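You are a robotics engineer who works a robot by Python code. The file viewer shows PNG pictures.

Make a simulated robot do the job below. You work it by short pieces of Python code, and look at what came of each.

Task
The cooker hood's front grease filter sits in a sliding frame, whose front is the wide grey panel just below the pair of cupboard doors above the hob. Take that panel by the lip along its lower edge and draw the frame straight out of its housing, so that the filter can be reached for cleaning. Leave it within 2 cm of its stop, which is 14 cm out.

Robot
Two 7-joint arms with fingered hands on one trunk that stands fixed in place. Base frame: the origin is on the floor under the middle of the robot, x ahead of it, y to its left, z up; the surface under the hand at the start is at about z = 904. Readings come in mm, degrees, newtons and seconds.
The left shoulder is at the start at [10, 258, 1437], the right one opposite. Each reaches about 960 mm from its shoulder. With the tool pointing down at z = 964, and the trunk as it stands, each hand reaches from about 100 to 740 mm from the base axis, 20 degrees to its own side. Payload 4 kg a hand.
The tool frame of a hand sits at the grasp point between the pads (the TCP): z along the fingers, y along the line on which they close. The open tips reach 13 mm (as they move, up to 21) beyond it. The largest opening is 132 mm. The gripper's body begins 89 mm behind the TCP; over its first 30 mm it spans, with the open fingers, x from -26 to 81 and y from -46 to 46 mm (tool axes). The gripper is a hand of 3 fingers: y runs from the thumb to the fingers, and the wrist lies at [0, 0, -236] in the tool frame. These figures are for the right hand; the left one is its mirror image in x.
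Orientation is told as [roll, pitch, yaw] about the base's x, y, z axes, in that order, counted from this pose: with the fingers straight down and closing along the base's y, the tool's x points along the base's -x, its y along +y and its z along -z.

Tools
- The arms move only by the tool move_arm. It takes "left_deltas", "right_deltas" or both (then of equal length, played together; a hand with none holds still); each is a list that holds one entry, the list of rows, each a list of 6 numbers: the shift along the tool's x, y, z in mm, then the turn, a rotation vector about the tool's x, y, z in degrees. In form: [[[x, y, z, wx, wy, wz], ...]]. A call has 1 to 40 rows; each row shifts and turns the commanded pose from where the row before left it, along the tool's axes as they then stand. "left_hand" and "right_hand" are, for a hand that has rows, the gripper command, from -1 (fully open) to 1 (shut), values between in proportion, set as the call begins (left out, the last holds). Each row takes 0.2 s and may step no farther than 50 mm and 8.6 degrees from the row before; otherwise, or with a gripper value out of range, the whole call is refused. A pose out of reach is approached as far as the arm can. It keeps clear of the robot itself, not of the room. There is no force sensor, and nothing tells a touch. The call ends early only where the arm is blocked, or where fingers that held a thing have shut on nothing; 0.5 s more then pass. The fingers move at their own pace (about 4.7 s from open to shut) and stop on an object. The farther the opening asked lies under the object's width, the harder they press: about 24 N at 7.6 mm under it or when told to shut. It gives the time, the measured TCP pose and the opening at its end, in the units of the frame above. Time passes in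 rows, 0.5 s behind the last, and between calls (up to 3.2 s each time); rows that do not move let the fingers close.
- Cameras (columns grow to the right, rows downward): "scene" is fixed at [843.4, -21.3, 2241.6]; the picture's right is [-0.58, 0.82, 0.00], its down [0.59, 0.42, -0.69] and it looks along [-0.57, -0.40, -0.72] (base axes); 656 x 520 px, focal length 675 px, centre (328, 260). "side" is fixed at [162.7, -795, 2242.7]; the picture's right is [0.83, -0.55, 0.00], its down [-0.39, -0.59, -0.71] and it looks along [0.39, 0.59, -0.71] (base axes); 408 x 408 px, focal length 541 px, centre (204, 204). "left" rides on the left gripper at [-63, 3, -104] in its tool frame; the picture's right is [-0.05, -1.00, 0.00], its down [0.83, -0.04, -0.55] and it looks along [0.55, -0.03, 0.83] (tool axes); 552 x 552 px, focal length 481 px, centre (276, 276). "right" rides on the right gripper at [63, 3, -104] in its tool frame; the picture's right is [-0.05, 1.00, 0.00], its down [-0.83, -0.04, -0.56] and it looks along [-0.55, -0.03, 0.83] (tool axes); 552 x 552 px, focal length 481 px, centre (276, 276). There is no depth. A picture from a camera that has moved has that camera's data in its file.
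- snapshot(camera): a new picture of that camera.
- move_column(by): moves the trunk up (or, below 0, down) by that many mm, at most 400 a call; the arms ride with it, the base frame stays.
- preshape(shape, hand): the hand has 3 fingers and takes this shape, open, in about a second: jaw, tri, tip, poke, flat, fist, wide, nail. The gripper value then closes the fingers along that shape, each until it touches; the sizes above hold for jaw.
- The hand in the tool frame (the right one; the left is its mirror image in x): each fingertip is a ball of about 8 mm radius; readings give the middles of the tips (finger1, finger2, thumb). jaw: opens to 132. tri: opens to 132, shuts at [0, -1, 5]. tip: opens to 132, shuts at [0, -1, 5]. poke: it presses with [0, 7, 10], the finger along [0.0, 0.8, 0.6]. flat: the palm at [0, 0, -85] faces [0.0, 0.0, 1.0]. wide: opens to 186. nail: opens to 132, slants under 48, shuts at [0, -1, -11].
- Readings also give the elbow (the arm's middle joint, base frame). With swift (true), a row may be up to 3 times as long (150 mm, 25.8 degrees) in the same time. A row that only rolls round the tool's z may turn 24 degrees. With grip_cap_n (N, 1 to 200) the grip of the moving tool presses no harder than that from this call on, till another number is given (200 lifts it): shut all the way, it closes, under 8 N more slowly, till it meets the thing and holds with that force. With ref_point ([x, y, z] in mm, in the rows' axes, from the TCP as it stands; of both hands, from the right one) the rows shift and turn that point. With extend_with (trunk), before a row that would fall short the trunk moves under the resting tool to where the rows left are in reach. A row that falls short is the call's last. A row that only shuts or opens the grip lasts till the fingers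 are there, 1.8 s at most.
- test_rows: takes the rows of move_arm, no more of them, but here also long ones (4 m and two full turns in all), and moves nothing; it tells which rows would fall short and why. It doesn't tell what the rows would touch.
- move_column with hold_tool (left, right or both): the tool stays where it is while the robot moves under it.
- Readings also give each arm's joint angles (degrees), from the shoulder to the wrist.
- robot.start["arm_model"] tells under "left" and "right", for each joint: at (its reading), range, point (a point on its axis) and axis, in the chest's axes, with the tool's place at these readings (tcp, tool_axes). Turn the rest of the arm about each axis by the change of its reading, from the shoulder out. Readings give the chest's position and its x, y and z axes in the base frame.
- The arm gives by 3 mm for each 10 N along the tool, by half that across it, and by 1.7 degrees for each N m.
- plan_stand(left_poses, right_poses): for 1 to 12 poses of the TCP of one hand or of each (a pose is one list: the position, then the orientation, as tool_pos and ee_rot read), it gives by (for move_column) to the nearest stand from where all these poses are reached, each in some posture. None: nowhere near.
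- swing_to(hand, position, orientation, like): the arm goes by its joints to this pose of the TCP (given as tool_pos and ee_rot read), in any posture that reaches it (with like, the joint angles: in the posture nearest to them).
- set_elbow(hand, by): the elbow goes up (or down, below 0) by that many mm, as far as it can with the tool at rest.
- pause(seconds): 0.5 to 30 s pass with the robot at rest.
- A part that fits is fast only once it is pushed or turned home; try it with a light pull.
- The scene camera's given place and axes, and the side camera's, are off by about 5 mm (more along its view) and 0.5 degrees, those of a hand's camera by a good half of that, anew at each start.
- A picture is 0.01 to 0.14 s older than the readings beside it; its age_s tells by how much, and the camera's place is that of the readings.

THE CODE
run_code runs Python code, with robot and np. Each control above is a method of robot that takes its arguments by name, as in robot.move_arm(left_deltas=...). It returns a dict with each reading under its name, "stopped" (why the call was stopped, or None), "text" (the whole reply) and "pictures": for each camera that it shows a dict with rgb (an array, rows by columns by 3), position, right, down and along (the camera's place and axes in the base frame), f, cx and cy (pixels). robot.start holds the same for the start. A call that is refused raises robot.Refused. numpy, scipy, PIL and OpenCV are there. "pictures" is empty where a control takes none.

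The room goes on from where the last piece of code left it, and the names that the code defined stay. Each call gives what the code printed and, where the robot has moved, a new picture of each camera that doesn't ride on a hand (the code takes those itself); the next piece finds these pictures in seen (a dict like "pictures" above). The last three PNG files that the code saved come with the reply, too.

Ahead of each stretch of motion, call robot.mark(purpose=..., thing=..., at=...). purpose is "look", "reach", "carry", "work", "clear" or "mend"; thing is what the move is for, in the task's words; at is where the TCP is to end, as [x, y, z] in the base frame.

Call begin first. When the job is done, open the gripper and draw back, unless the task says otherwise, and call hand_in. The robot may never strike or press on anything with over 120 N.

Request:
begin()

```text
The code runs in /workdir/runs/start0.
time_s: 0.0
left_tool_pos: [335.5, -55.0, 1706.3]
left_ee_rot: [-0.1, -0.1, 0.0]
left_opening: 132.0
left_shape: jaw
left_fingertips: [[-11.7, 73.8, 4.5], [11.1, 74.5, 4.5], [-1.2, -74.2, 4.3]]
left_joint angles: [168.0, -9.2, -146.6, 49.5, 1.0, 115.1, -55.1]
left_elbow: [104.9, 185.0, 1757.9]
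right_tool_pos: [342.6, -451.1, 1707.3]
right_ee_rot: [0.0, 0.0, 0.0]
right_opening: 132.0
right_shape: jaw
right_fingertips: [[12.3, 74.1, 5.5], [-12.3, 74.0, 4.7], [0.3, -73.8, 3.6]]
right_joint angles: [165.3, -12.9, 111.5, 69.9, 20.4, 115.2, 31.1]
right_elbow: [107.5, -210.7, 1761.0]
trunk travel left (down, up): [-462.0, 0.0]
chest position: [-27.8, -2.1, 1436.1]
chest axes: [[1.0, 0.0002, -0.0015], [-0.0002, 1.0, 0.0012], [0.0015, -0.0012, 1.0]]
at 0 s; pictures: scene, side
```

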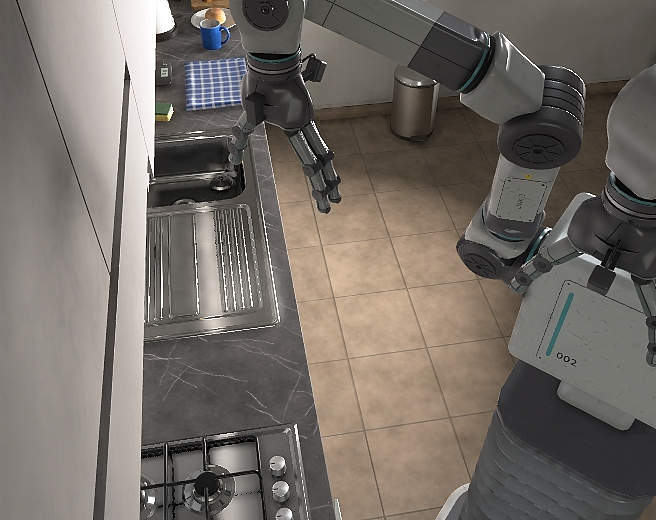

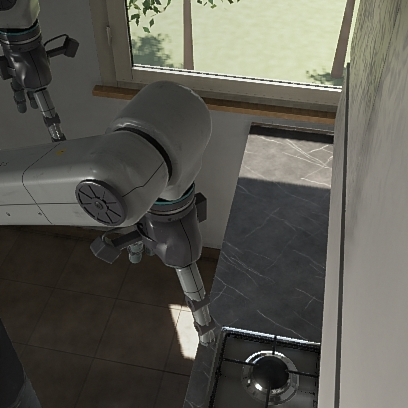

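```python
from PIL import Image
import json
print(robot.start.keys())
print(robot.start['arm_model'])
P={}
for c in ['scene','side','left','right']:
    r=robot.snapshot(camera=c)
    p=r['pictures'][c]; P[c]=p
    print(c,{k:v for k,v in p.items() if k!='rgb'})
def save(p,name,s=2,box=None):
    im=Image.fromarray(np.asarray(p['rgb']).astype(np.uint8))
    if box: im=im.crop(box)
    im=im.resize((int(im.width*s),int(im.height*s)),Image.LANCZOS); im.save(name)
save(P['scene'],'scene0.png');save(P['side'],'side0.png',3)
save(P['left'],'left0.png',1.5);save(P['right'],'right0.png',1.5)
```

```text
dict_keys(['stopped', 'text', 'time_s', 'left_tool_pos', 'left_ee_rot', 'left_opening', 'left_shape', 'left_fingertips', 'left_joint angles', 'left_elbow', 'right_tool_pos', 'right_ee_rot', 'right_opening', 'right_shape', 'right_fingertips', 'right_joint angles', 'right_elbow', 'trunk travel left (down, up)', 'chest position', 'chest axes', 'pictures', 'arm_model'])
{'left': {'at': [167.98, -9.17, -146.63, 49.55, 1.03, 115.11, -55.09], 'range': [[-66.0, 170.0], [-23.0, 147.0], [-147.0, 147.0], [2.0, 144.0], [-164.0, 164.0], [-115.0, 115.0], [-172.0, 172.0]], 'point': [[37.9, 186.3, 0.7], [37.9, 259.9, 0.6], [58.7, 243.8, 99.0], [132.4, 189.0, 320.6], [209.2, 134.9, 400.3], [359.4, -49.3, 509.4], [359.7, -49.5, 454.4]], 'axis': [[0.0, -1.0, 0.0012], [-0.9784, 0.0002, 0.2068], [-0.2042, 0.1582, -0.9661], [0.5657, 0.8245, 0.0154], [-0.7404, 0.5161, -0.4306], [0.5721, 0.8202, -0.0008], [-0.0051, 0.0046, 1.0]], 'slides': [False, False, False, False, False, False, False], 'tcp': [360.6, -50.3, 273.1], 'tool_axes': [[-1.0, -0.0002, -0.0051], [-0.0002, 1.0, -0.0046], [0.0051, -0.0046, -1.0]]}, 'right': {'at': [165.35, -12.91, 111.51, 69.86, 20.44, 115.16, 31.12], 'range': [[-66.0, 170.0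], [-23.0, 147.0], [-147.0, 147.0], [2.0, 144.0], [-164.0, 164.0], [-115.0, 115.0], [-172.0, 172.0]], 'point': [[37.9, -182.9, 1.1], [37.9, -256.5, 1.2], [62.9, -233.6, 97.3], [134.0, -208.8, 325.0], [192.5, -284.5, 402.7], [366.4, -446.8, 511.2], [366.6, -446.9, 456.2]], 'axis': [[0.0, -1.0, 0.0012], [0.9678, -0.0003, -0.2516], [0.2452, 0.2245, 0.9431], [0.8798, 0.3571, -0.3138], [0.4667, -0.7739, 0.428], [0.8559, 0.5172, 0.0019], [0.0033, -0.0017, -1.0]], 'slides': [False, False, False, False, False, False, False], 'tcp': [367.2, -447.2, 274.8], 'tool_axes': [[-1.0, -0.0004, -0.0033], [-0.0004, 1.0, -0.0017], [0.0033, -0.0017, -1.0]]}}
scene {'position': array([ 843.4,  -21.3, 2241.6]), 'right': array([-0.5751,  0.8181,  0.    ]), 'down': array([ 0.5905,  0.4151, -0.6921]), 'along': array([-0.5662, -0.398 , -0.7218]), 'f': 675.0, 'cx': 328.0, 'cy': 260.0, 'age_s': 0.034}
side {'position': array([ 162.7, -795. , 2242.7]), 'right': array([ 0.8337, -0.5522,  0.    ]), 'down': array([-0.3895, -0.5882, -0.7087]), 'along': array([ 0.3913,  0.5909, -0.7055]), 'f': 541.3, 'cx': 204.0, 'cy': 204.0, 'age_s': 0.038}
left {'position': array([ 398.4,  -53.3, 1811.1]), 'right': array([ 0.052 , -0.9986,  0.0018]), 'down': array([-0.8321, -0.0423,  0.5531]), 'along': array([-0.5522, -0.0303, -0.8331]), 'f': 481.3, 'cx': 276.0, 'cy': 276.0, 'age_s': 0.022}
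right {'position': array([ 279.5, -447.2, 1811.7]), 'right': array([0.0524, 0.9986, 0.001 ]), 'down': array([ 0.8303, -0.0441,  0.5557]), 'along': array([ 0.555 , -0.0283, -0.8314]), 'f': 481.3, 'cx': 276.0, 'cy': 276.0, 'age_s': 0.042}
at 0 s; pictures: side0.png, left0.png, right0.png
```

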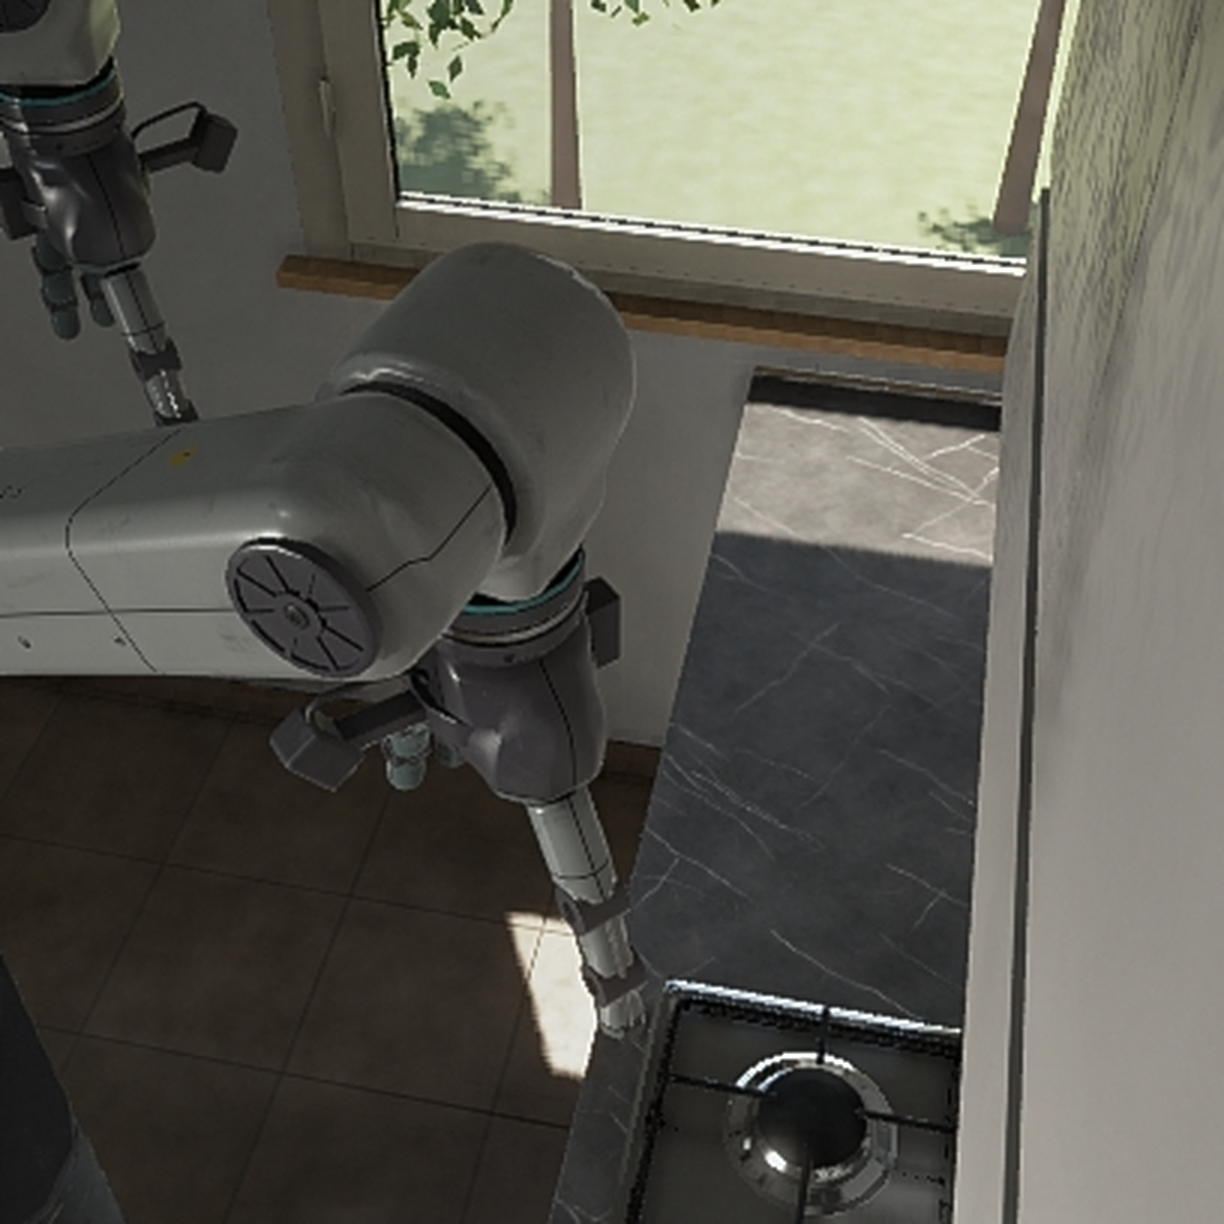

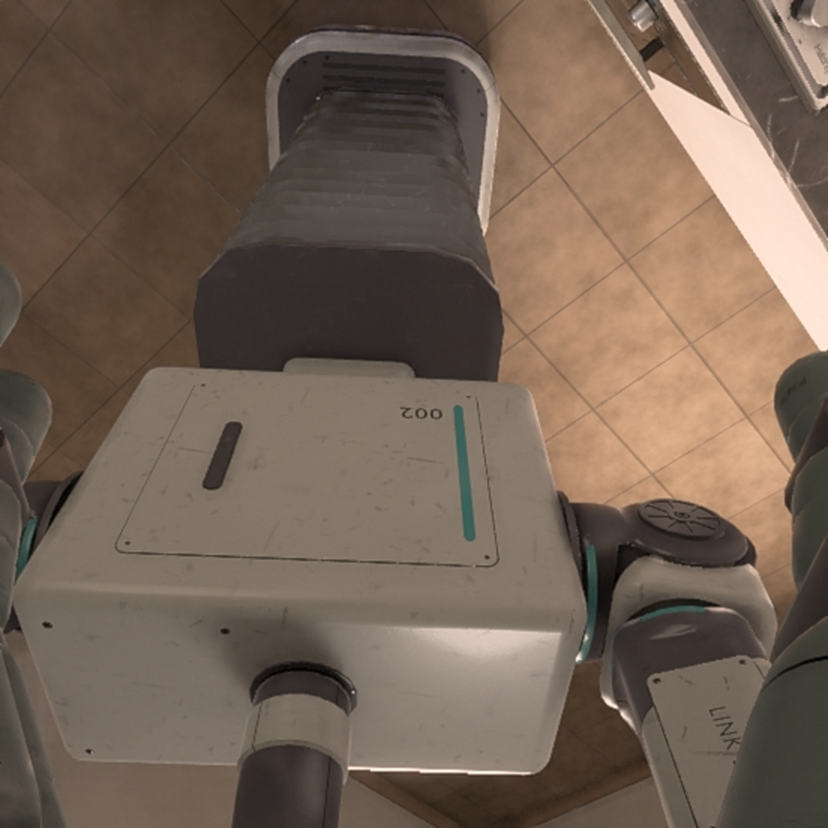

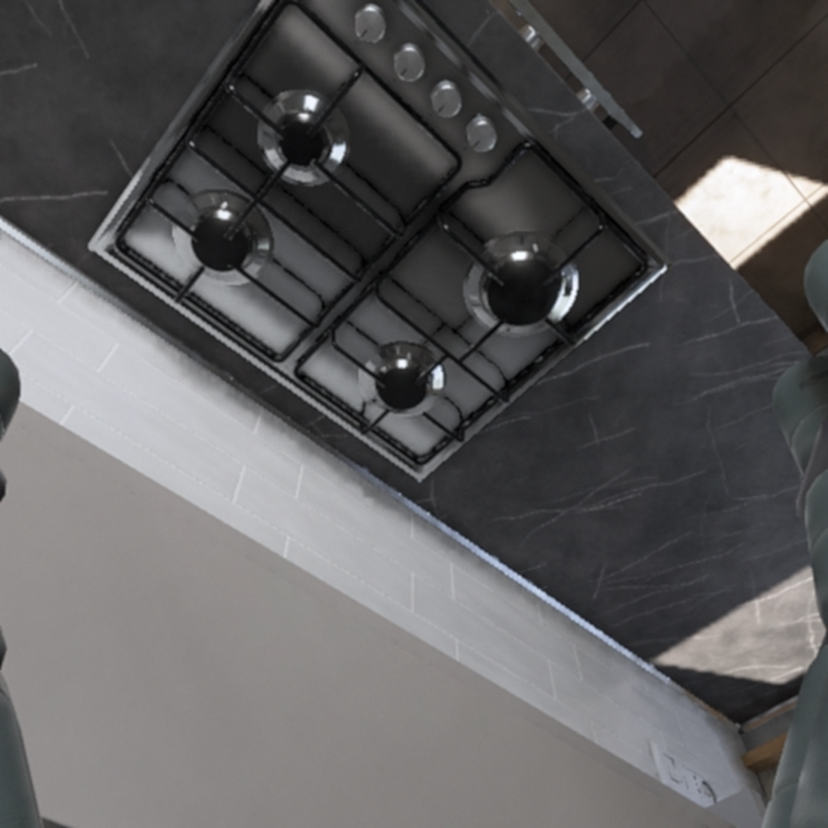

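View /workdir/runs/start0/scene0.png

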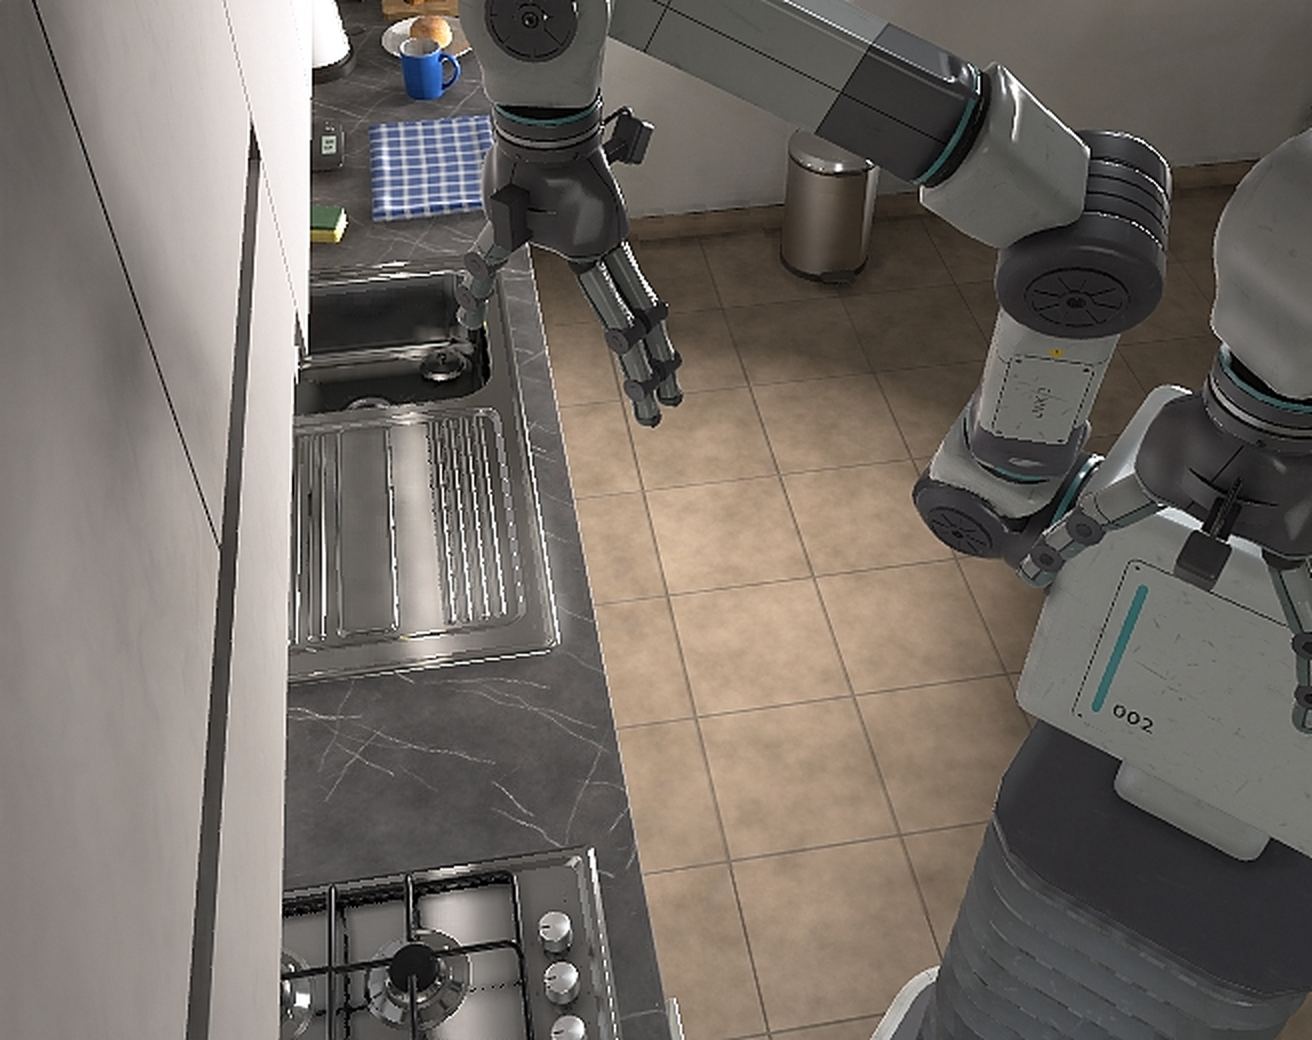

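```python
def ray(p,u,v):
    d=np.array(p['along'])+np.array(p['right'])*(u-p['cx'])/p['f']+np.array(p['down'])*(v-p['cy'])/p['f']
    return np.array(p['position'],float),d/np.linalg.norm(d)
def onz(p,u,v,z):
    o,d=ray(p,u,v); return o+d*(z-o[2])/d[2]
def proj(p,X):
    d=np.array(X,float)-p['position']; z=d@p['along']
    return np.array([p['cx']+p['f']*(d@p['right'])/z,p['cy']+p['f']*(d@p['down'])/z])
np.set_printoptions(precision=1,suppress=True)
for uv in [(530,250),(600,640),(668,1035)]: print('scene edge',onz(P['scene'],uv[0]/2,uv[1]/2,904))
for uv in [(752,400),(668,740),(555,1210)]: print('side edge',onz(P['side'],uv[0]/3,uv[1]/3,904))
for uv in [(490,0),(675,205),(800,345)]: print('right edge',onz(P['right'],uv[0]/1.5,uv[1]/1.5,904))
for uv in [(90,247),(421,481),(667,266)]: print('right hob',onz(P['right'],uv[0]/1.5,uv[1]/1.5,908))
print('scene hob',onz(P['scene'],592/2,848/2,908),'side hob',onz(P['side'],668/3,982/3,908))
for uv in [(0,218),(740,725)]: print('right wall',onz(P['right'],uv[0]/1.5,uv[1]/1.5,904))
save(P['scene'],'a.png',4,(60,0,220,260));save(P['scene'],'b.png',4,(40,260,200,520));save(P['side'],'c.png',5,(290,0,408,200))
```

```text
scene edge [ -602.5 -1299.3   904. ]
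scene edge [   6.9 -695.9  904. ]
scene edge [ 373.9 -336.6  904. ]
side edge [1285.3  559.2  904. ]
side edge [847.3 129.  904. ]
side edge [ 465.5 -249.7  904. ]
right edge [ 346.1 -366.6  904. ]
right edge [ 584.8 -131.   904. ]
right edge [796.7  76.3 904. ]
right hob [ 598.9 -885.9  908. ]
right hob [1012.6 -473.5  908. ]
right hob [ 665. -131.  908.]
scene hob [ 250.8 -524.7  908. ] side hob [ 672.7 -121.   908. ]
right wall [ 556.1 -991.1  904. ]
right wall [1716.2  172.1  904. ]
at 0 s; pictures: a.png, b.png, c.png
```

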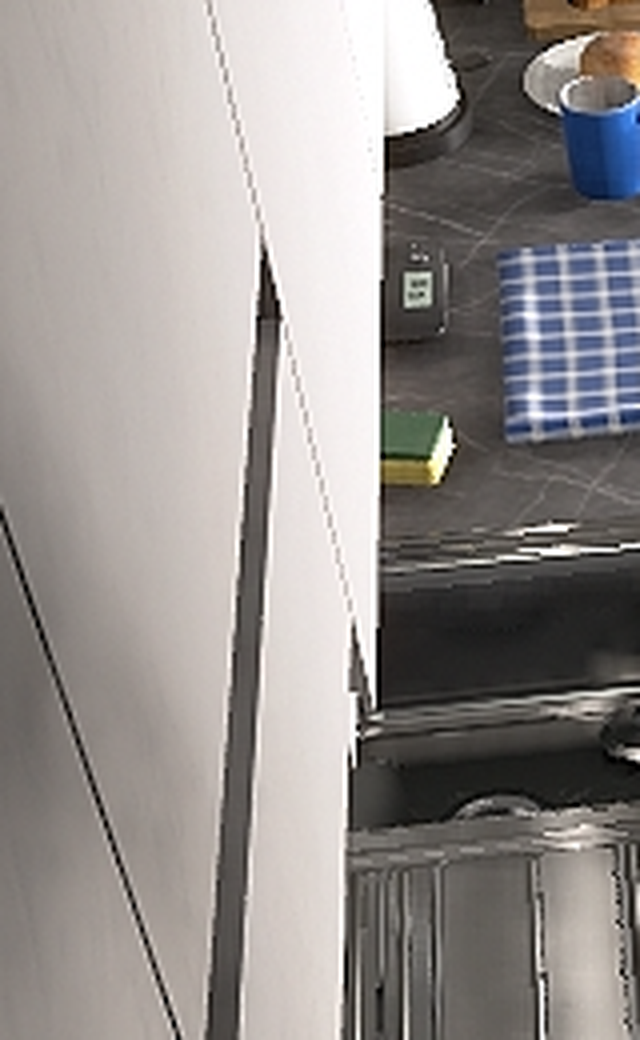

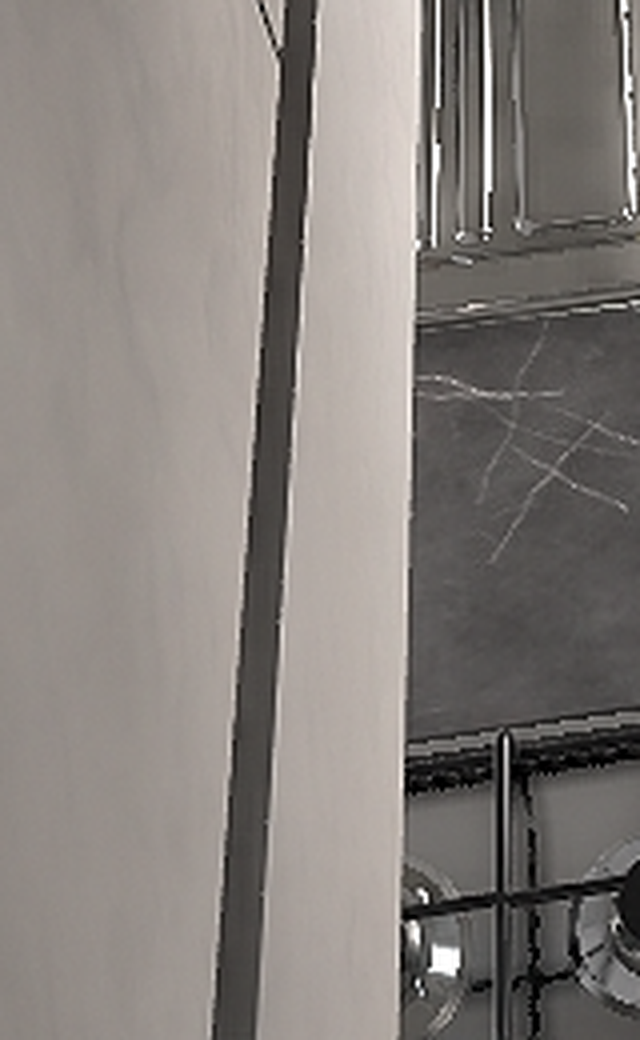

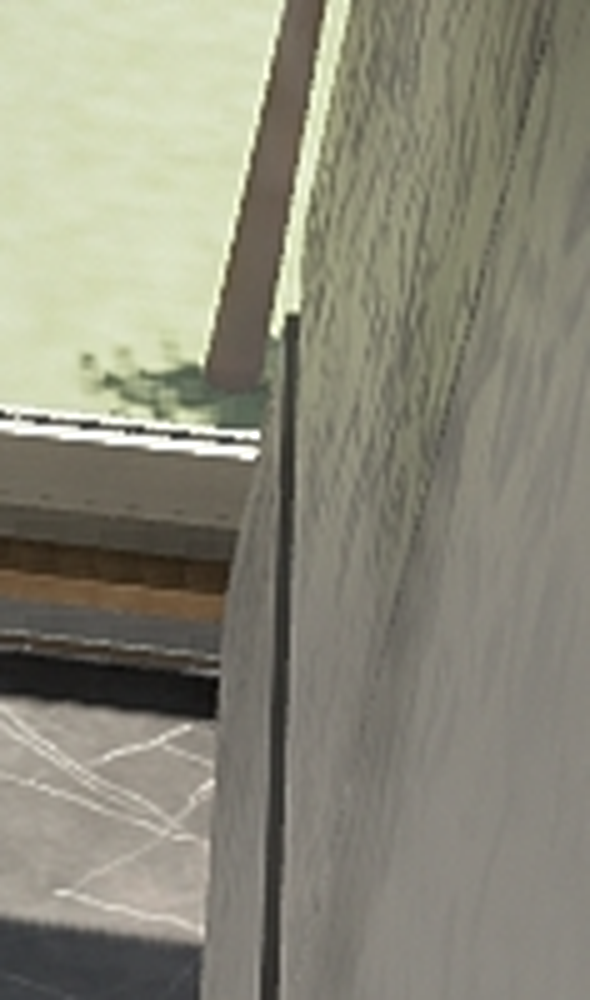

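```python
ang=np.radians(44.6); T=np.array([np.cos(ang),np.sin(ang),0]); N=np.array([np.sin(ang),-np.cos(ang),0]); Z=np.array([0,0,1.])
def snz(X): X=np.array(X,float); return np.array([X@T,X@N,X[2]])
def base(s,n,z): return s*T+n*N+z*Z
def nzray(p,u,v):
    o,d=ray(p,u,v); return snz(o),snz(d)
def show(name,p,pts):
    out=[]
    for u,v in pts:
        o,d=nzray(p,u,v); out.append(d[1]/-d[2])
    print(name,o,['%.4f'%x for x in out]); return o,np.mean(out)
def inter(L):
    A=np.array([[1,k] for o,k in L]); b=np.array([o[1]+k*o[2] for o,k in L])
    x=np.linalg.lstsq(A,b,rcond=None)[0]; print('  n,z',x,'res',A@x-b)
a=show('scene low',P['scene'],[(60+348/4,900/4),(40+420/4,260+20/4),(40+400/4,260+1020/4)])
b=show('side low',P['side'],[(290+220/5,700/5),(290+203/5,980/5),(957/3,1200/3)])
c=show('right low',P['right'],[(30/1.5,406/1.5),(400/1.5,624/1.5),(720/1.5,815/1.5)])
inter([a,b,c]);inter([a,c]);inter([b,c])
a=show('scene top',P['scene'],[(60+281/4,330/4),(40+319/4,260+20/4),(40+257/4,260+1020/4)])
b=show('side top',P['side'],[(290+281/5,400/5),(290+262/5,980/5),(1005/3,1200/3)])
c=show('right top',P['right'],[(48/1.5,818/1.5),(66/1.5,827/1.5)])
inter([a,b,c]);inter([a,c]);inter([b,c])
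a=show('scene door',P['scene'],[(60+262/4,250/4),(40+283/4,260+20/4),(40+213/4,260+1020/4)])
b=show('side door',P['side'],[(290+299/5,330/5),(290+281/5,980/5),(1018/3,1200/3)])
inter([a,b])
save(P['right'],'a.png',6,(0,440,140,552))
```

```text
scene low [ 585.6  607.4 2241.6] ['0.2101', '0.2120', '0.2090']
side low [-442.4  680.3 2242.7] ['0.1156', '0.1162', '0.1190']
right low [-115.   514.7 1811.7] ['0.9088', '0.8983', '0.8909']
  n,z [ 759.  1539.4] res [ 4.  -3.5 -0.5]
  n,z [ 753.7 1545.9] res [-0. -0.]
  n,z [ 763.  1535.6] res [0. 0.]
scene top [ 585.6  607.4 2241.6] ['0.2658', '0.2628', '0.2621']
side top [-442.4  680.3 2242.7] ['0.1432', '0.1469', '0.1491']
right top [-115.   514.7 1811.7] ['2.1029', '2.1135']
  n,z [ 755.6 1697.3] res [ 4.8 -4.5 -0.3]
  n,z [ 750.1 1700. ] res [0. 0.]
  n,z [ 760.5 1695.1] res [0. 0.]
scene door [ 585.6  607.4 2241.6] ['0.2829', '0.2808', '0.2785']
side door [-442.4  680.3 2242.7] ['0.1535', '0.1567', '0.1573']
  n,z [ 771.7 1656.3] res [-0. -0.]
at 0 s; pictures: a.png
```

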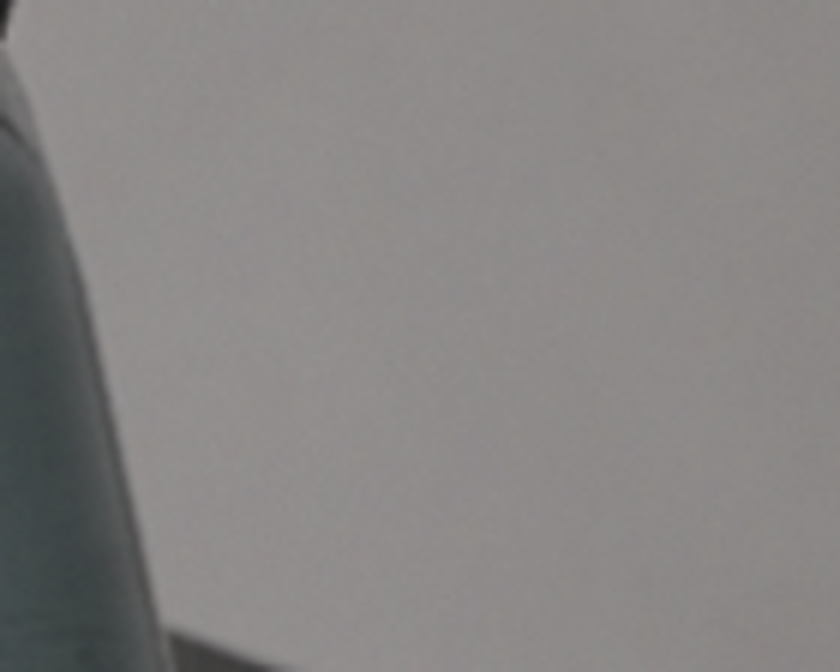

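```python
def onn(p,u,v,n):
    o,d=nzray(p,u,v); return o+d*(n-o[1])/d[1]
print('right end top',onn(P['scene'],60+281/4,318/4,751),'right end low',onn(P['scene'],60+351/4,622/4,753))
print('door split',onn(P['scene'],40+283/4,260+60/4,751))
print('left end',onn(P['side'],290+283/5,350/5,760),onn(P['side'],290+225/5,610/5,762),onn(P['side'],290+299/5,315/5,760))
from scipy.spatial.transform import Rotation as Rot, Slerp
from scipy.optimize import least_squares
AM=robot.start['arm_model']
CP=np.array(robot.start['chest position']); CA=np.array(robot.start['chest axes']).T
def fk(h,q,cp=None,ca=None,pts=False):
    cp=CP if cp is None else cp; ca=CA if ca is None else ca
    m=AM[h]; R=np.eye(3); t=np.zeros(3); js=[]
    for i in range(7):
        a=np.array(m['axis'][i]); a=a/np.linalg.norm(a); p=np.array(m['point'][i])
        js.append(cp+ca@(R@p+t))
        Ri=Rot.from_rotvec(a*np.radians(q[i]-m['at'][i])).as_matrix()
        t=R@(p-Ri@p)+t; R=R@Ri
    X=cp+ca@(R@np.array(m['tcp'])+t); RR=ca@R@np.array(m['tool_axes']).T
    return (X,RR,js) if pts else (X,RR)
R0=np.diag([-1.,1,-1])
def rpy2R(e): return Rot.from_euler('xyz',e,degrees=True).as_matrix()@R0
def R2rpy(R): return Rot.from_matrix(R@R0.T).as_euler('xyz',degrees=True)
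def ik(h,X,R,q0,w=0.02):
    lo,hi=np.array(AM[h]['range']).T
    def f(q):
        x,r=fk(h,q); return np.r_[x-X,np.degrees(Rot.from_matrix(r@R.T).as_rotvec())*5,w*(q-q0)]
    s=least_squares(f,np.clip(q0,lo+1,hi-1),bounds=(lo,hi)); return s.x,np.linalg.norm(s.fun[:6])
def Rup(el):
    z=np.cos(np.radians(el))*N+np.sin(np.radians(el))*Z; x=-T; return np.c_[x,np.cross(z,x),z]
rng=np.random.default_rng(0)
for el in [90,70]:
  for X in [base(100,765,1550),base(100,625,1550)]:
    print(el,snz(X))
    for k in range(8):
        lo,hi=np.array(AM['right']['range']).T
        q,e=ik('right',X,Rup(el),rng.uniform(lo,hi)*0.6)
        if e<1: print('  ',q,'elbow',snz(fk('right',q,pts=True)[2][3]))
```

```text
right end top [-340.2  751.  1702.3] right end low [-346.4  753.  1557.1]
door split [  83.4  751.  1727.4]
left end [ 523.1  760.  1685.6] [ 564.2  762.  1532.7] [ 486.   760.  1722.1]
90 [ 100.  765. 1550.]
   [ 59.5  49.8 -60.3  72.8  70.1  90.6 116.5] elbow [-190.9  514.2 1328.2]
   [ 44.2  15.2   2.   63.5   9.9  71.3 143.5] elbow [ -58.8  431.3 1223.9]
   [  46.2   34.4  -10.    55.4 -148.6  -78.1  -33.5] elbow [-144.7  483.3 1263.2]
   [  54.6   44.3  -37.6   52.2 -125.   -86.5  -40.6] elbow [-172.3  507.4 1308.7]
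   [  61.9   48.2  -55.2   51.1 -112.3  -91.7  -43. ] elbow [-179.7  517.3 1336.8]
90 [ 100.  625. 1550.]
   [  51.8   59.6  -55.6   85.6 -108.2  -91.1  -65.9] elbow [-254.1  505.4 1330.6]
   [ 26.7  -2.2  27.   99.  164.  -58.7 -13.2] elbow [ -48.3  316.9 1145.9]
   [  41.5   55.1  -39.8   86.2 -115.9  -85.   -63.6] elbow [-249.6  492.2 1295.1]
   [ 24.5  35.7 -19.4 103.5  43.7  67.6 109.1] elbow [-205.2  427.5 1192.8]
   [  23.6   19.7    9.3   93.  -164.   -60.7  -36.5] elbow [-147.3  385.6 1157.9]
   [ 38.  -23.   46.2 103.7 135.  -68.3   7.1] elbow [  57.3  262.6 1196.9]
70 [ 100.  765. 1550.]
   [ 54.5 -23.   60.8  94.1 116.9 -56.9  15.4] elbow [  94.9  305.8 1261.6]
   [  42.9   48.8  -33.3   73.7 -106.   -71.6  -57. ] elbow [-217.5  491.8 1281.4]
   [ 30.9  21.1  -4.5  92.1  45.   48.  116.2] elbow [-123.3  410.  1180.2]
   [ 32.1  35.3 -16.7  94.3  64.3  57.7 106.6] elbow [-181.7  449.1 1213.7]
   [ 37.5  -2.6  16.7  84.   -1.1  43.5 145.4] elbow [  -5.4  348.7 1185.8]
70 [ 100.  625. 1550.]
   [ 17.9  -5.5   2.7 113.7  14.1  35.1 124.1] elbow [ -57.3  263.3 1124.7]
   [ 19.4 -10.8   5.9 111.7   3.2  35.3 132.7] elbow [ -31.7  246.7 1132.1]
   [  16.6   11.6   10.   106.  -151.6  -41.4  -50.4] elbow [-137.8  331.  1127.9]
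   [  23.2   43.1  -18.3  100.9 -110.7  -65.9  -74.4] elbow [-241.4  441.1 1214.6]
at 0 s; pictures: none, as the robot has not moved
```

```python
S=robot.start
def pose(r,h='right'): return np.array(r[h+'_tool_pos'],float),rpy2R(r[h+'_ee_rot'])
def rows_from(X0,R0_,poses):
    rows=[];X=X0;R=R0_
    for X1,R1 in poses:
        rows.append([float(v) for v in np.r_[R.T@(X1-X),np.degrees(Rot.from_matrix(R.T@R1).as_rotvec())]]);X=X1;R=R1
    return rows
Xs,Rs=pose(S); q0=np.array(S['right_joint angles'])
print(snz(Xs))
Rg=Rup(90)
print('turn',np.degrees(Rot.from_matrix(Rg@Rs.T).as_rotvec()))
qg,e=ik('right',base(95,700,1440),Rg,np.array([30,0,15,85,0,60,140.]));print(qg,e)
for a in np.linspace(0,1,11):
    X,R,js=fk('right',q0+(qg-q0)*a,pts=True); print(round(a,1),snz(X),'z',(snz(R[:,2])*10),'wrist',snz(js[5]),'elbow',snz(js[3]))
def path(n=36,Xe=(95,720,1445)):
    out=[]
    p0=snz(Xs);p3=np.array(Xe,float);p1=np.array([-60,560,1400.]);p2=np.array([60,640,1330.])
    yaw0=np.degrees(Rot.from_matrix(Rs@Rup(-90).T).as_rotvec())[2]
    for a in np.linspace(0,1,n+1)[1:]:
        p=(1-a)**3*p0+3*a*(1-a)**2*p1+3*a*a*(1-a)*p2+a**3*p3
        R=Rot.from_euler('z',yaw0*(1-a),degrees=True).as_matrix()@Rup(-90+180*a)
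        out.append((base(*p),R))
    return out
ps=path(); q=q0.copy()
for i,(X,R) in enumerate(ps):
    q,e=ik('right',X,R,q,0.1); js=fk('right',q,pts=True)[2]
    if i%3==2: print(i,snz(X),q,round(e,1),'wrist',snz(js[5]),'elbow',snz(js[3]))
print(robot.test_rows(right_deltas=[rows_from(Xs,Rs,ps)])['text'])
```

```text
[ -72.8  561.8 1707.3]
turn [-166.5  -68.3    0. ]
[ 30.3   5.5   9.6  70.6  -0.1  78.6 145.7] 0.004942137631473474
0.0 [ -73.7  558.8 1709.3] z [  0.  -0. -10.] wrist [ -73.8  558.9 1945.7] elbow [ -72.2  225.6 1760.6]
0.1 [-115.6  613.2 1648.7] z [-2.1 -0.8 -9.7] wrist [ -66.6  633.  1879.1] elbow [ -31.8  282.8 1733. ]
0.2 [-164.6  645.9 1603.1] z [-4.3 -1.8 -8.9] wrist [ -63.5  688.5 1812.5] elbow [   3.6  333.9 1690.6]
0.3 [-210.6  662.2 1579.1] z [-6.4 -2.8 -7.2] wrist [ -60.4  728.  1749.4] elbow [  31.9  376.7 1635.5]
0.4 [-242.2  669.8 1577.3] z [-8.  -3.6 -4.8] wrist [ -52.8  755.2 1690.2] elbow [  51.4  409.4 1570.4]
0.5 [-249.3  675.8 1591.3] z [-9.  -4.1 -1.7] wrist [ -37.7  772.9 1632.1] elbow [  60.7  430.7 1498.5]
0.6 [-225.8  685.  1608.9] z [-9.  -4.1  1.6] wrist [ -13.9  782.6 1570.3] elbow [  58.9  439.8 1423.1]
0.7 [-171.   698.2 1614.9] z [-7.9 -3.6  4.9] wrist [  16.7  783.7 1499.3] elbow [  45.5  436.4 1347.9]
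0.8 [ -90.8  711.2 1594.5] z [-5.9 -2.6  7.6] wrist [  49.7  773.3 1414.8] elbow [  20.6  420.8 1276.7]
0.9 [   3.1  715.5 1537.2] z [-3.2 -1.3  9.4] wrist [  78.4  747.1 1315.3] elbow [ -15.1  393.7 1213.3]
1.0 [  95.  700. 1440.] z [ 0.  0. 10.] wrist [  95.   700.  1203.6] elbow [ -60.6  356.6 1161.1]
2 [ -67.5  563.  1635.4] [170.  -23.  120.8  89.2  12.9  93.   30.9] 8.6 wrist [ -27.   527.5 1866.6] elbow [ -47.4  165.1 1752.4]
5 [ -58.4  567.3 1573.2] [170.  -23.  131.8  95.3   3.2  77.4  39. ] 51.6 wrist [  26.7  537.2 1789.6] elbow [ -41.8  165.9 1750.2]
8 [ -46.1  574.5 1520.5] [170.  -23.  146.2 102.8 -14.3  61.1  58.9] 73.5 wrist [  86.7  518.  1685.3] elbow [ -34.6  165.3 1747. ]
11 [ -31.4  584.2 1477.2] [170.  -23.  147.  113.  -25.4  40.4  68. ] 91.6 wrist [  52.8  507.6 1615.2] elbow [ -34.2  165.2 1746.9]
14 [ -14.9  596.2 1443. ] [170.  -23.  147.  120.7 -44.9  22.1  84.4] 123.8 wrist [  10.1  490.1 1563.9] elbow [ -34.2  165.2 1746.9]
17 [   2.8  610.2 1417.8] [157.1 -23.  147.  112.9 -66.8  25.  112. ] 169.4 wrist [  29.2  527.4 1519.1] elbow [  13.7  212.4 1720.8]
20 [  20.9  625.9 1401.4] [ 113.8  -23.   147.   100.2 -100.8   76.7  172. ] 158.0 wrist [  41.9  561.  1267. ] elbow [ 123.4  320.6 1541.6]
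23 [  38.8  643.  1393.6] [ 105.5  -23.   147.    92.2 -101.1   92.4  172. ] 114.5 wrist [  67.2  565.4 1214.2] elbow [ 131.9  329.  1496.7]
26 [  55.8  661.3 1394.3] [ 102.   -23.   147.    87.5 -104.2  103.   172. ] 65.7 wrist [  84.   570.4 1194.6] elbow [ 134.1  331.1 1477.7]
29 [  71.3  680.4 1403.2] [ 101.2  -23.   147.    84.5 -108.1  111.2  172. ] 22.3 wrist [  99.   578.4 1194.1] elbow [ 134.5  331.5 1473. ]
32 [  84.6  700.  1420.1] [  91.5  -20.   133.9   70.3 -106.7  115.   172. ] 20.4 wrist [ 103.5  646.1 1191.2] elbow [ 125.3  353.7 1423.5]
35 [  95.  720. 1445.] [ 78.3 -13.7 109.4  51.4 -94.6 115.  172. ] 10.4 wrist [ 102.1  726.6 1207. ] elbow [  95.3  384.8 1358.4]
right hand would fall short: row 2, 3, 4, 5, 6, 7, 8, 9, 10, 11, 12, 13, 14, 15, 16, 17, 18, 19, 20, 21, 22, 23, 24, 25, 26, 27, 28, 29, 30, 31, 32, 33, 34, 35, 36 (row 2: the arm would meet the robot's body; short by 22.0 mm and 5.0 degrees; another posture of the arm reaches the last pose; with extend_with the robot looks for a place from which the rows are in reach)
right fingertips at the last pose, as now bent (base frame): [[615.0, -506.0, 1452.0], [632.0, -489.0, 1452.0], [519.0, -391.0, 1451.0]]
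at 0 s; pictures: scene, side
```

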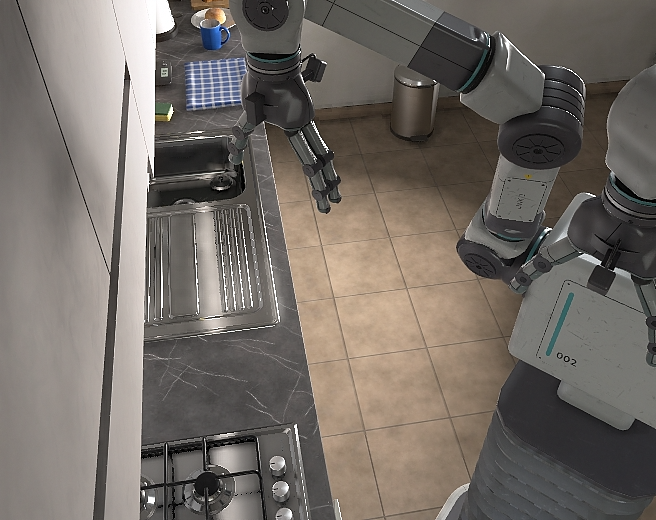

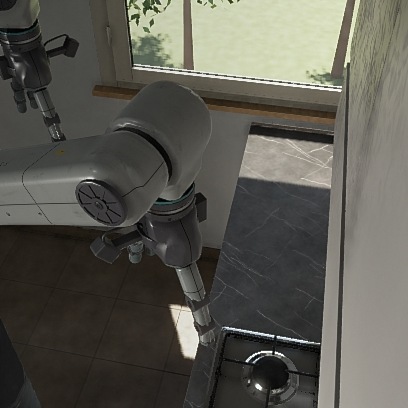

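```python
import time
lo,hi=np.array(AM['right']['range']).T
m=AM['right']; AX=[np.array(a)/np.linalg.norm(a) for a in m['axis']]; PT=[np.array(p) for p in m['point']]
B=np.array([T,N,Z])
def fkv(Q):
    n=len(Q); R=np.tile(np.eye(3),(n,1,1)); t=np.zeros((n,3)); js=[]
    for i in range(7):
        js.append(CP+(R@PT[i]+t)@CA.T)
        Ri=Rot.from_rotvec(np.radians(Q[:,i]-m['at'][i])[:,None]*AX[i]).as_matrix()
        t=np.einsum('nij,nj->ni',R,PT[i]-Ri@PT[i])+t; R=R@Ri
    return CP+(R@np.array(m['tcp'])+t)@CA.T, CA@R@np.array(m['tool_axes']).T, js
from scipy.special import comb
HP=np.array([[0,84,13],[0,-84,13],[90,0,-110],[0,0,-236],[0,0,-150]],float); HR=np.array([15,15,20,70,55.])
def plan(qg,n=36,deg=6):
    a=np.linspace(0,1,n+1); Bz=np.array([comb(deg,k)*a**k*(1-a)**(deg-k) for k in range(deg+1)]).T
    def Qof(x): return Bz@np.vstack([q0,x.reshape(-1,7),qg])
    def f(x):
        Q=Qof(x); X,R,js=fkv(Q); res=[np.diff(Q,axis=0).ravel()*1.0,np.diff(X,axis=0).ravel()*0.45]
        res.append(np.degrees(Rot.from_matrix(R[1:]@R[:-1].transpose(0,2,1)).as_rotvec()).ravel()*1.0)
        for hp,hr in zip(HP,HR):
            p=(X+R@hp)@B.T; dn=750-p[:,1]; dz=1535-p[:,2]
            d=np.where((dn>0)&(dz>0),np.hypot(dn,dz),np.maximum(dn,dz))-hr
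            res.append(np.maximum(0,60-d)*1.0)
        mg=np.minimum(a*60,10)[:,None]
        res.append(np.maximum(0,Q-(hi-mg)).ravel()*3);res.append(np.maximum(0,(lo+mg)-Q).ravel()*3)
        res.append(np.maximum(0,js[3][:,1]+210)*0.3)
        return np.concatenate(res)
    x0=np.array([q0+(qg-q0)*k/deg for k in range(1,deg)]).ravel()
    s=least_squares(f,x0,max_nfev=60); return Qof(s.x),s.cost
Xg=base(95,725,1440)
qg,e=ik('right',Xg,Rg,np.array([30,20,0,75,10,75,135.]));print(qg,e)
Q,c=plan(qg);X,R,js=fkv(Q);print(c)
for i in range(0,37,3): print(i,Q[i],snz(X[i]),'z',snz(R[i][:,2])*10,'wr',snz(js[5][i]),'el',snz(js[3][i]))
def orth(R): return Rot.from_matrix(R).as_matrix()
dX=Xs-X[0]; dR=Rot.from_matrix(Rs@R[0].T).as_rotvec()
ps=[(X[i]+dX*(1-i/36),orth(Rot.from_rotvec(dR*(1-i/36)).as_matrix()@R[i])) for i in range(1,37)]
rows=rows_from(Xs,Rs,ps); A=np.array(rows); print(np.linalg.norm(A[:,:3],axis=1).max(),np.linalg.norm(A[:,3:],axis=1).max(),np.linalg.norm(A[:,:3],axis=1).sum(),np.linalg.norm(A[:,3:],axis=1).sum())
print(robot.test_rows(right_deltas=[rows])['text'])
```

```text
[ 32.   15.6  -2.2  66.6  14.6  81.1 138.9] 0.002637237193075735
2461.7077685060412
0 [165.3 -12.9 111.5  69.9  20.4 115.2  31.1] [ -73.7  558.8 1709.3] z [  0.  -0. -10.] wr [ -73.8  558.9 1945.7] el [ -72.2  225.6 1760.6]
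3 [154.6 -13.6  95.8  70.2  27.2 109.6  32.9] [-110.4  609.5 1697.6] z [-1.   1.  -9.9] wr [ -87.4  585.7 1931.7] el [ -34.5  259.5 1740.5]
6 [139.9 -13.9  76.6  72.4  37.3 106.2  34.3] [-141.2  646.6 1686.7] z [-2.4  1.7 -9.5] wr [ -83.4  606.  1912.3] el [  12.7  303.  1699.4]
9 [122.6 -13.5  57.4  77.1  45.8 105.1  35.3] [-155.5  661.4 1672.4] z [-4.4  1.9 -8.8] wr [ -50.6  617.5 1879.7] el [  58.6  346.  1632.3]
12 [104.5 -12.6  40.5  83.3  51.  105.2  37.2] [-144.7  660.  1652.9] z [-6.5  1.7 -7.4] wr [   8.9  620.7 1828.3] el [  91.1  376.7 1544.1]
15 [ 87.3 -11.6  27.1  88.9  53.  105.1  41.4] [-115.2  653.1 1624.3] z [-8.2  1.4 -5.5] wr [  79.   619.2 1754.8] el [ 103.6  388.7 1449.2]
18 [ 72.3 -10.6  17.4  92.5  52.5 103.6  49.2] [ -80.8  648.7 1589.3] z [-9.4  1.3 -3.2] wr [ 141.   617.1 1664.9] el [  97.2  384.1 1363.4]
21 [ 60.   -9.3  11.   92.9  50.2 100.3  60.7] [ -48.2  651.8 1555.5] z [-9.9  1.4 -0.5] wr [ 185.6  618.9 1568.4] el [  78.6  371.4 1295.7]
24 [50.6 -7.4  7.2 90.1 46.3 95.5 75.3] [ -16.5  664.2 1526.5] z [-9.6  1.6  2.3] wr [ 210.5  627.5 1471.6] el [  53.4  359.7 1246.9]
27 [43.6 -4.2  4.8 84.9 40.7 90.3 91.6] [  15.1  682.7 1501.2] z [-8.4  1.7  5.2] wr [ 213.6  643.3 1379.1] el [  23.7  355.5 1212.9]
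30 [ 38.3   0.9   2.8  78.7  33.2  86.  108. ] [  43.9  700.7 1478.7] z [-6.3  1.5  7.7] wr [ 192.1  666.  1297.7] el [ -11.7  361.1 1189.8]
33 [ 34.3   7.8   0.6  72.5  23.9  83.3 123.4] [  69.6  712.7 1459.5] z [-3.3  0.8  9.4] wr [ 148.2  694.  1237.3] el [ -53.3  375.8 1176.8]
36 [ 32.   15.6  -2.2  66.6  14.6  81.1 138.9] [  95.  725. 1440.] z [ 0.  0. 10.] wr [  95.   725.  1203.6] el [ -95.1  396.3 1176.1]
21.87986318592293 7.576988043212562 496.4297173135484 217.70131118958898
right hand would fall short: row 12, 20, 21, 22, 23, 24, 25, 26, 27, 28, 29, 30, 31, 32, 33, 34, 35, 36 (row 12: the arm would meet the robot's body; short by 9.0 mm and 5.0 degrees; another posture of the arm reaches the last pose; with extend_with the robot looks for a place from which the rows are in reach)
right fingertips at the last pose, as now bent (base frame): [[619.0, -509.0, 1447.0], [636.0, -492.0, 1447.0], [523.0, -395.0, 1446.0]]
at 0 s; pictures: scene, side
```

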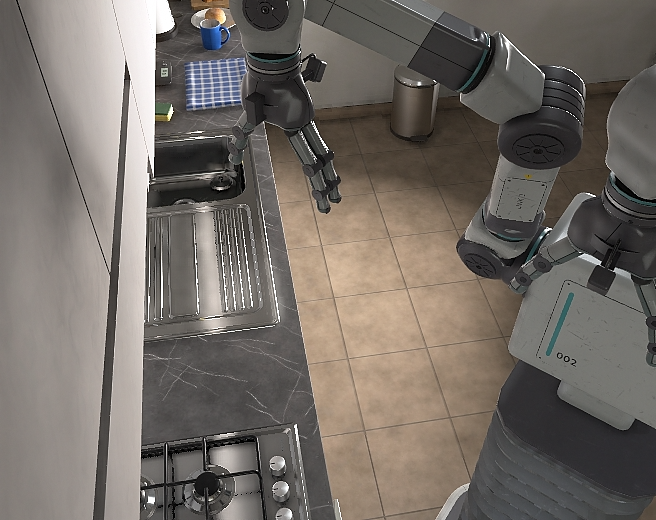

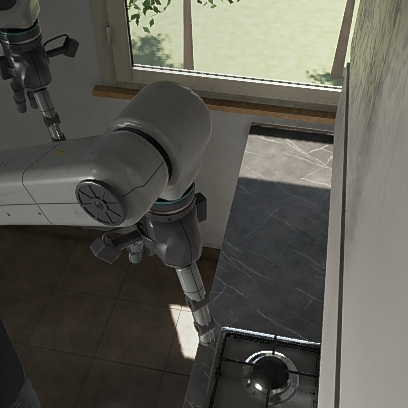

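```python
def plan2(qg,q2min,q6max=110,n=36,deg=6,clear=60):
    a=np.linspace(0,1,n+1); Bz=np.array([comb(deg,k)*a**k*(1-a)**(deg-k) for k in range(deg+1)]).T
    def Qof(x): return Bz@np.vstack([q0,x.reshape(-1,7),qg])
    ramp=np.minimum(a*4,1)
    def f(x):
        Q=Qof(x); X,R,js=fkv(Q); res=[np.diff(Q,axis=0).ravel()*1.0,np.diff(X,axis=0).ravel()*0.45]
        res.append(np.degrees(Rot.from_matrix(R[1:]@R[:-1].transpose(0,2,1)).as_rotvec()).ravel()*1.5)
        for hp,hr in zip(HP,HR):
            p=(X+R@hp)@B.T; dn=750-p[:,1]; dz=1535-p[:,2]
            d=np.where((dn>0)&(dz>0),np.hypot(dn,dz),np.maximum(dn,dz))-hr
            res.append(np.maximum(0,clear-d)*1.0)
        mg=np.minimum(a*60,10)[:,None]
        res.append(np.maximum(0,Q-(hi-mg)).ravel()*3);res.append(np.maximum(0,(lo+mg)-Q).ravel()*3)
        res.append(np.maximum(0,(q0[1]+(q2min-q0[1])*ramp)-Q[:,1])*3)
        res.append(np.maximum(0,Q[:,5]-(q0[5]+(q6max-q0[5])*ramp))*3)
        return np.concatenate(res)
    x0=np.array([q0+(qg-q0)*k/deg for k in range(1,deg)]).ravel()
    s=least_squares(f,x0,max_nfev=40); return Qof(s.x),s.cost
def torows(Q):
    X,R,js=fkv(Q);n=len(Q)-1
    dX=Xs-X[0]; dR=Rot.from_matrix(Rs@R[0].T).as_rotvec()
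    ps=[(X[i]+dX*(1-i/n),orth(Rot.from_rotvec(dR*(1-i/n)).as_matrix()@R[i])) for i in range(1,n+1)]
    return ps,rows_from(Xs,Rs,ps)
V={}
for q2min,q6max in [(-5,105),(2,105),(10,105),(2,90),(10,90)]:
    Q,c=plan2(qg,q2min,q6max); ps,rows=torows(Q); A=np.array(rows); V[q2min,q6max]=(Q,ps,rows)
    print(q2min,q6max,round(c),np.array([np.linalg.norm(A[:,:3],axis=1).max(),np.linalg.norm(A[:,3:],axis=1).max(),np.linalg.norm(A[:,:3],axis=1).sum(),np.linalg.norm(A[:,3:],axis=1).sum()]))
    print(robot.test_rows(right_deltas=[rows])['text'].split('\n')[0])
```

```text
-5 105 3794 [ 33.3   7.1 582.6 216.2]
right hand would fall short: row 11, 17, 21, 22, 23, 24, 25, 26, 27, 28, 29, 30, 31, 32, 33, 34, 35, 36 (row 11: the arm would meet the robot's body; short by 6.0 mm and 3.0 degrees; another posture of the arm reaches the last pose; with extend_with the robot looks for a place from which the rows are in reach)
2 105 4859 [ 48.7  10.6 676.8 214.3]
right hand would fall short: row 10, 13, 15, 18, 19, 20, 21, 22, 23, 24, 25, 26, 27, 28, 29, 30, 31, 32, 33, 34, 35, 36 (row 10: the arm would meet the robot's body; short by 8.0 mm and 5.0 degrees; another posture of the arm reaches the last pose; with extend_with the robot looks for a place from which the rows are in reach)
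10 105 5032 [ 57.9   8.6 696.7 216.6]
right hand would fall short: row 10 (row 10: the arm would meet the robot's body; short by 11.0 mm and 5.0 degrees; another posture of the arm reaches the last pose; with extend_with the robot looks for a place from which the rows are in reach)
2 90 5220 [ 53.6  10.9 758.4 215.2]
right hand would fall short: row 10, 14 (row 10: the arm would meet the robot's body; short by 4.0 mm and 3.0 degrees; another posture of the arm reaches the last pose; with extend_with the robot looks for a place from which the rows are in reach)
10 90 5614 [ 65.6   9.8 758.1 216.9]
right hand would fall short: row 9, 14 (row 9: the arm would meet the robot's body; short by 3.0 mm and 4.0 degrees; another posture of the arm reaches the last pose; with extend_with the robot looks for a place from which the rows are in reach)
at 0 s; pictures: scene, side
```

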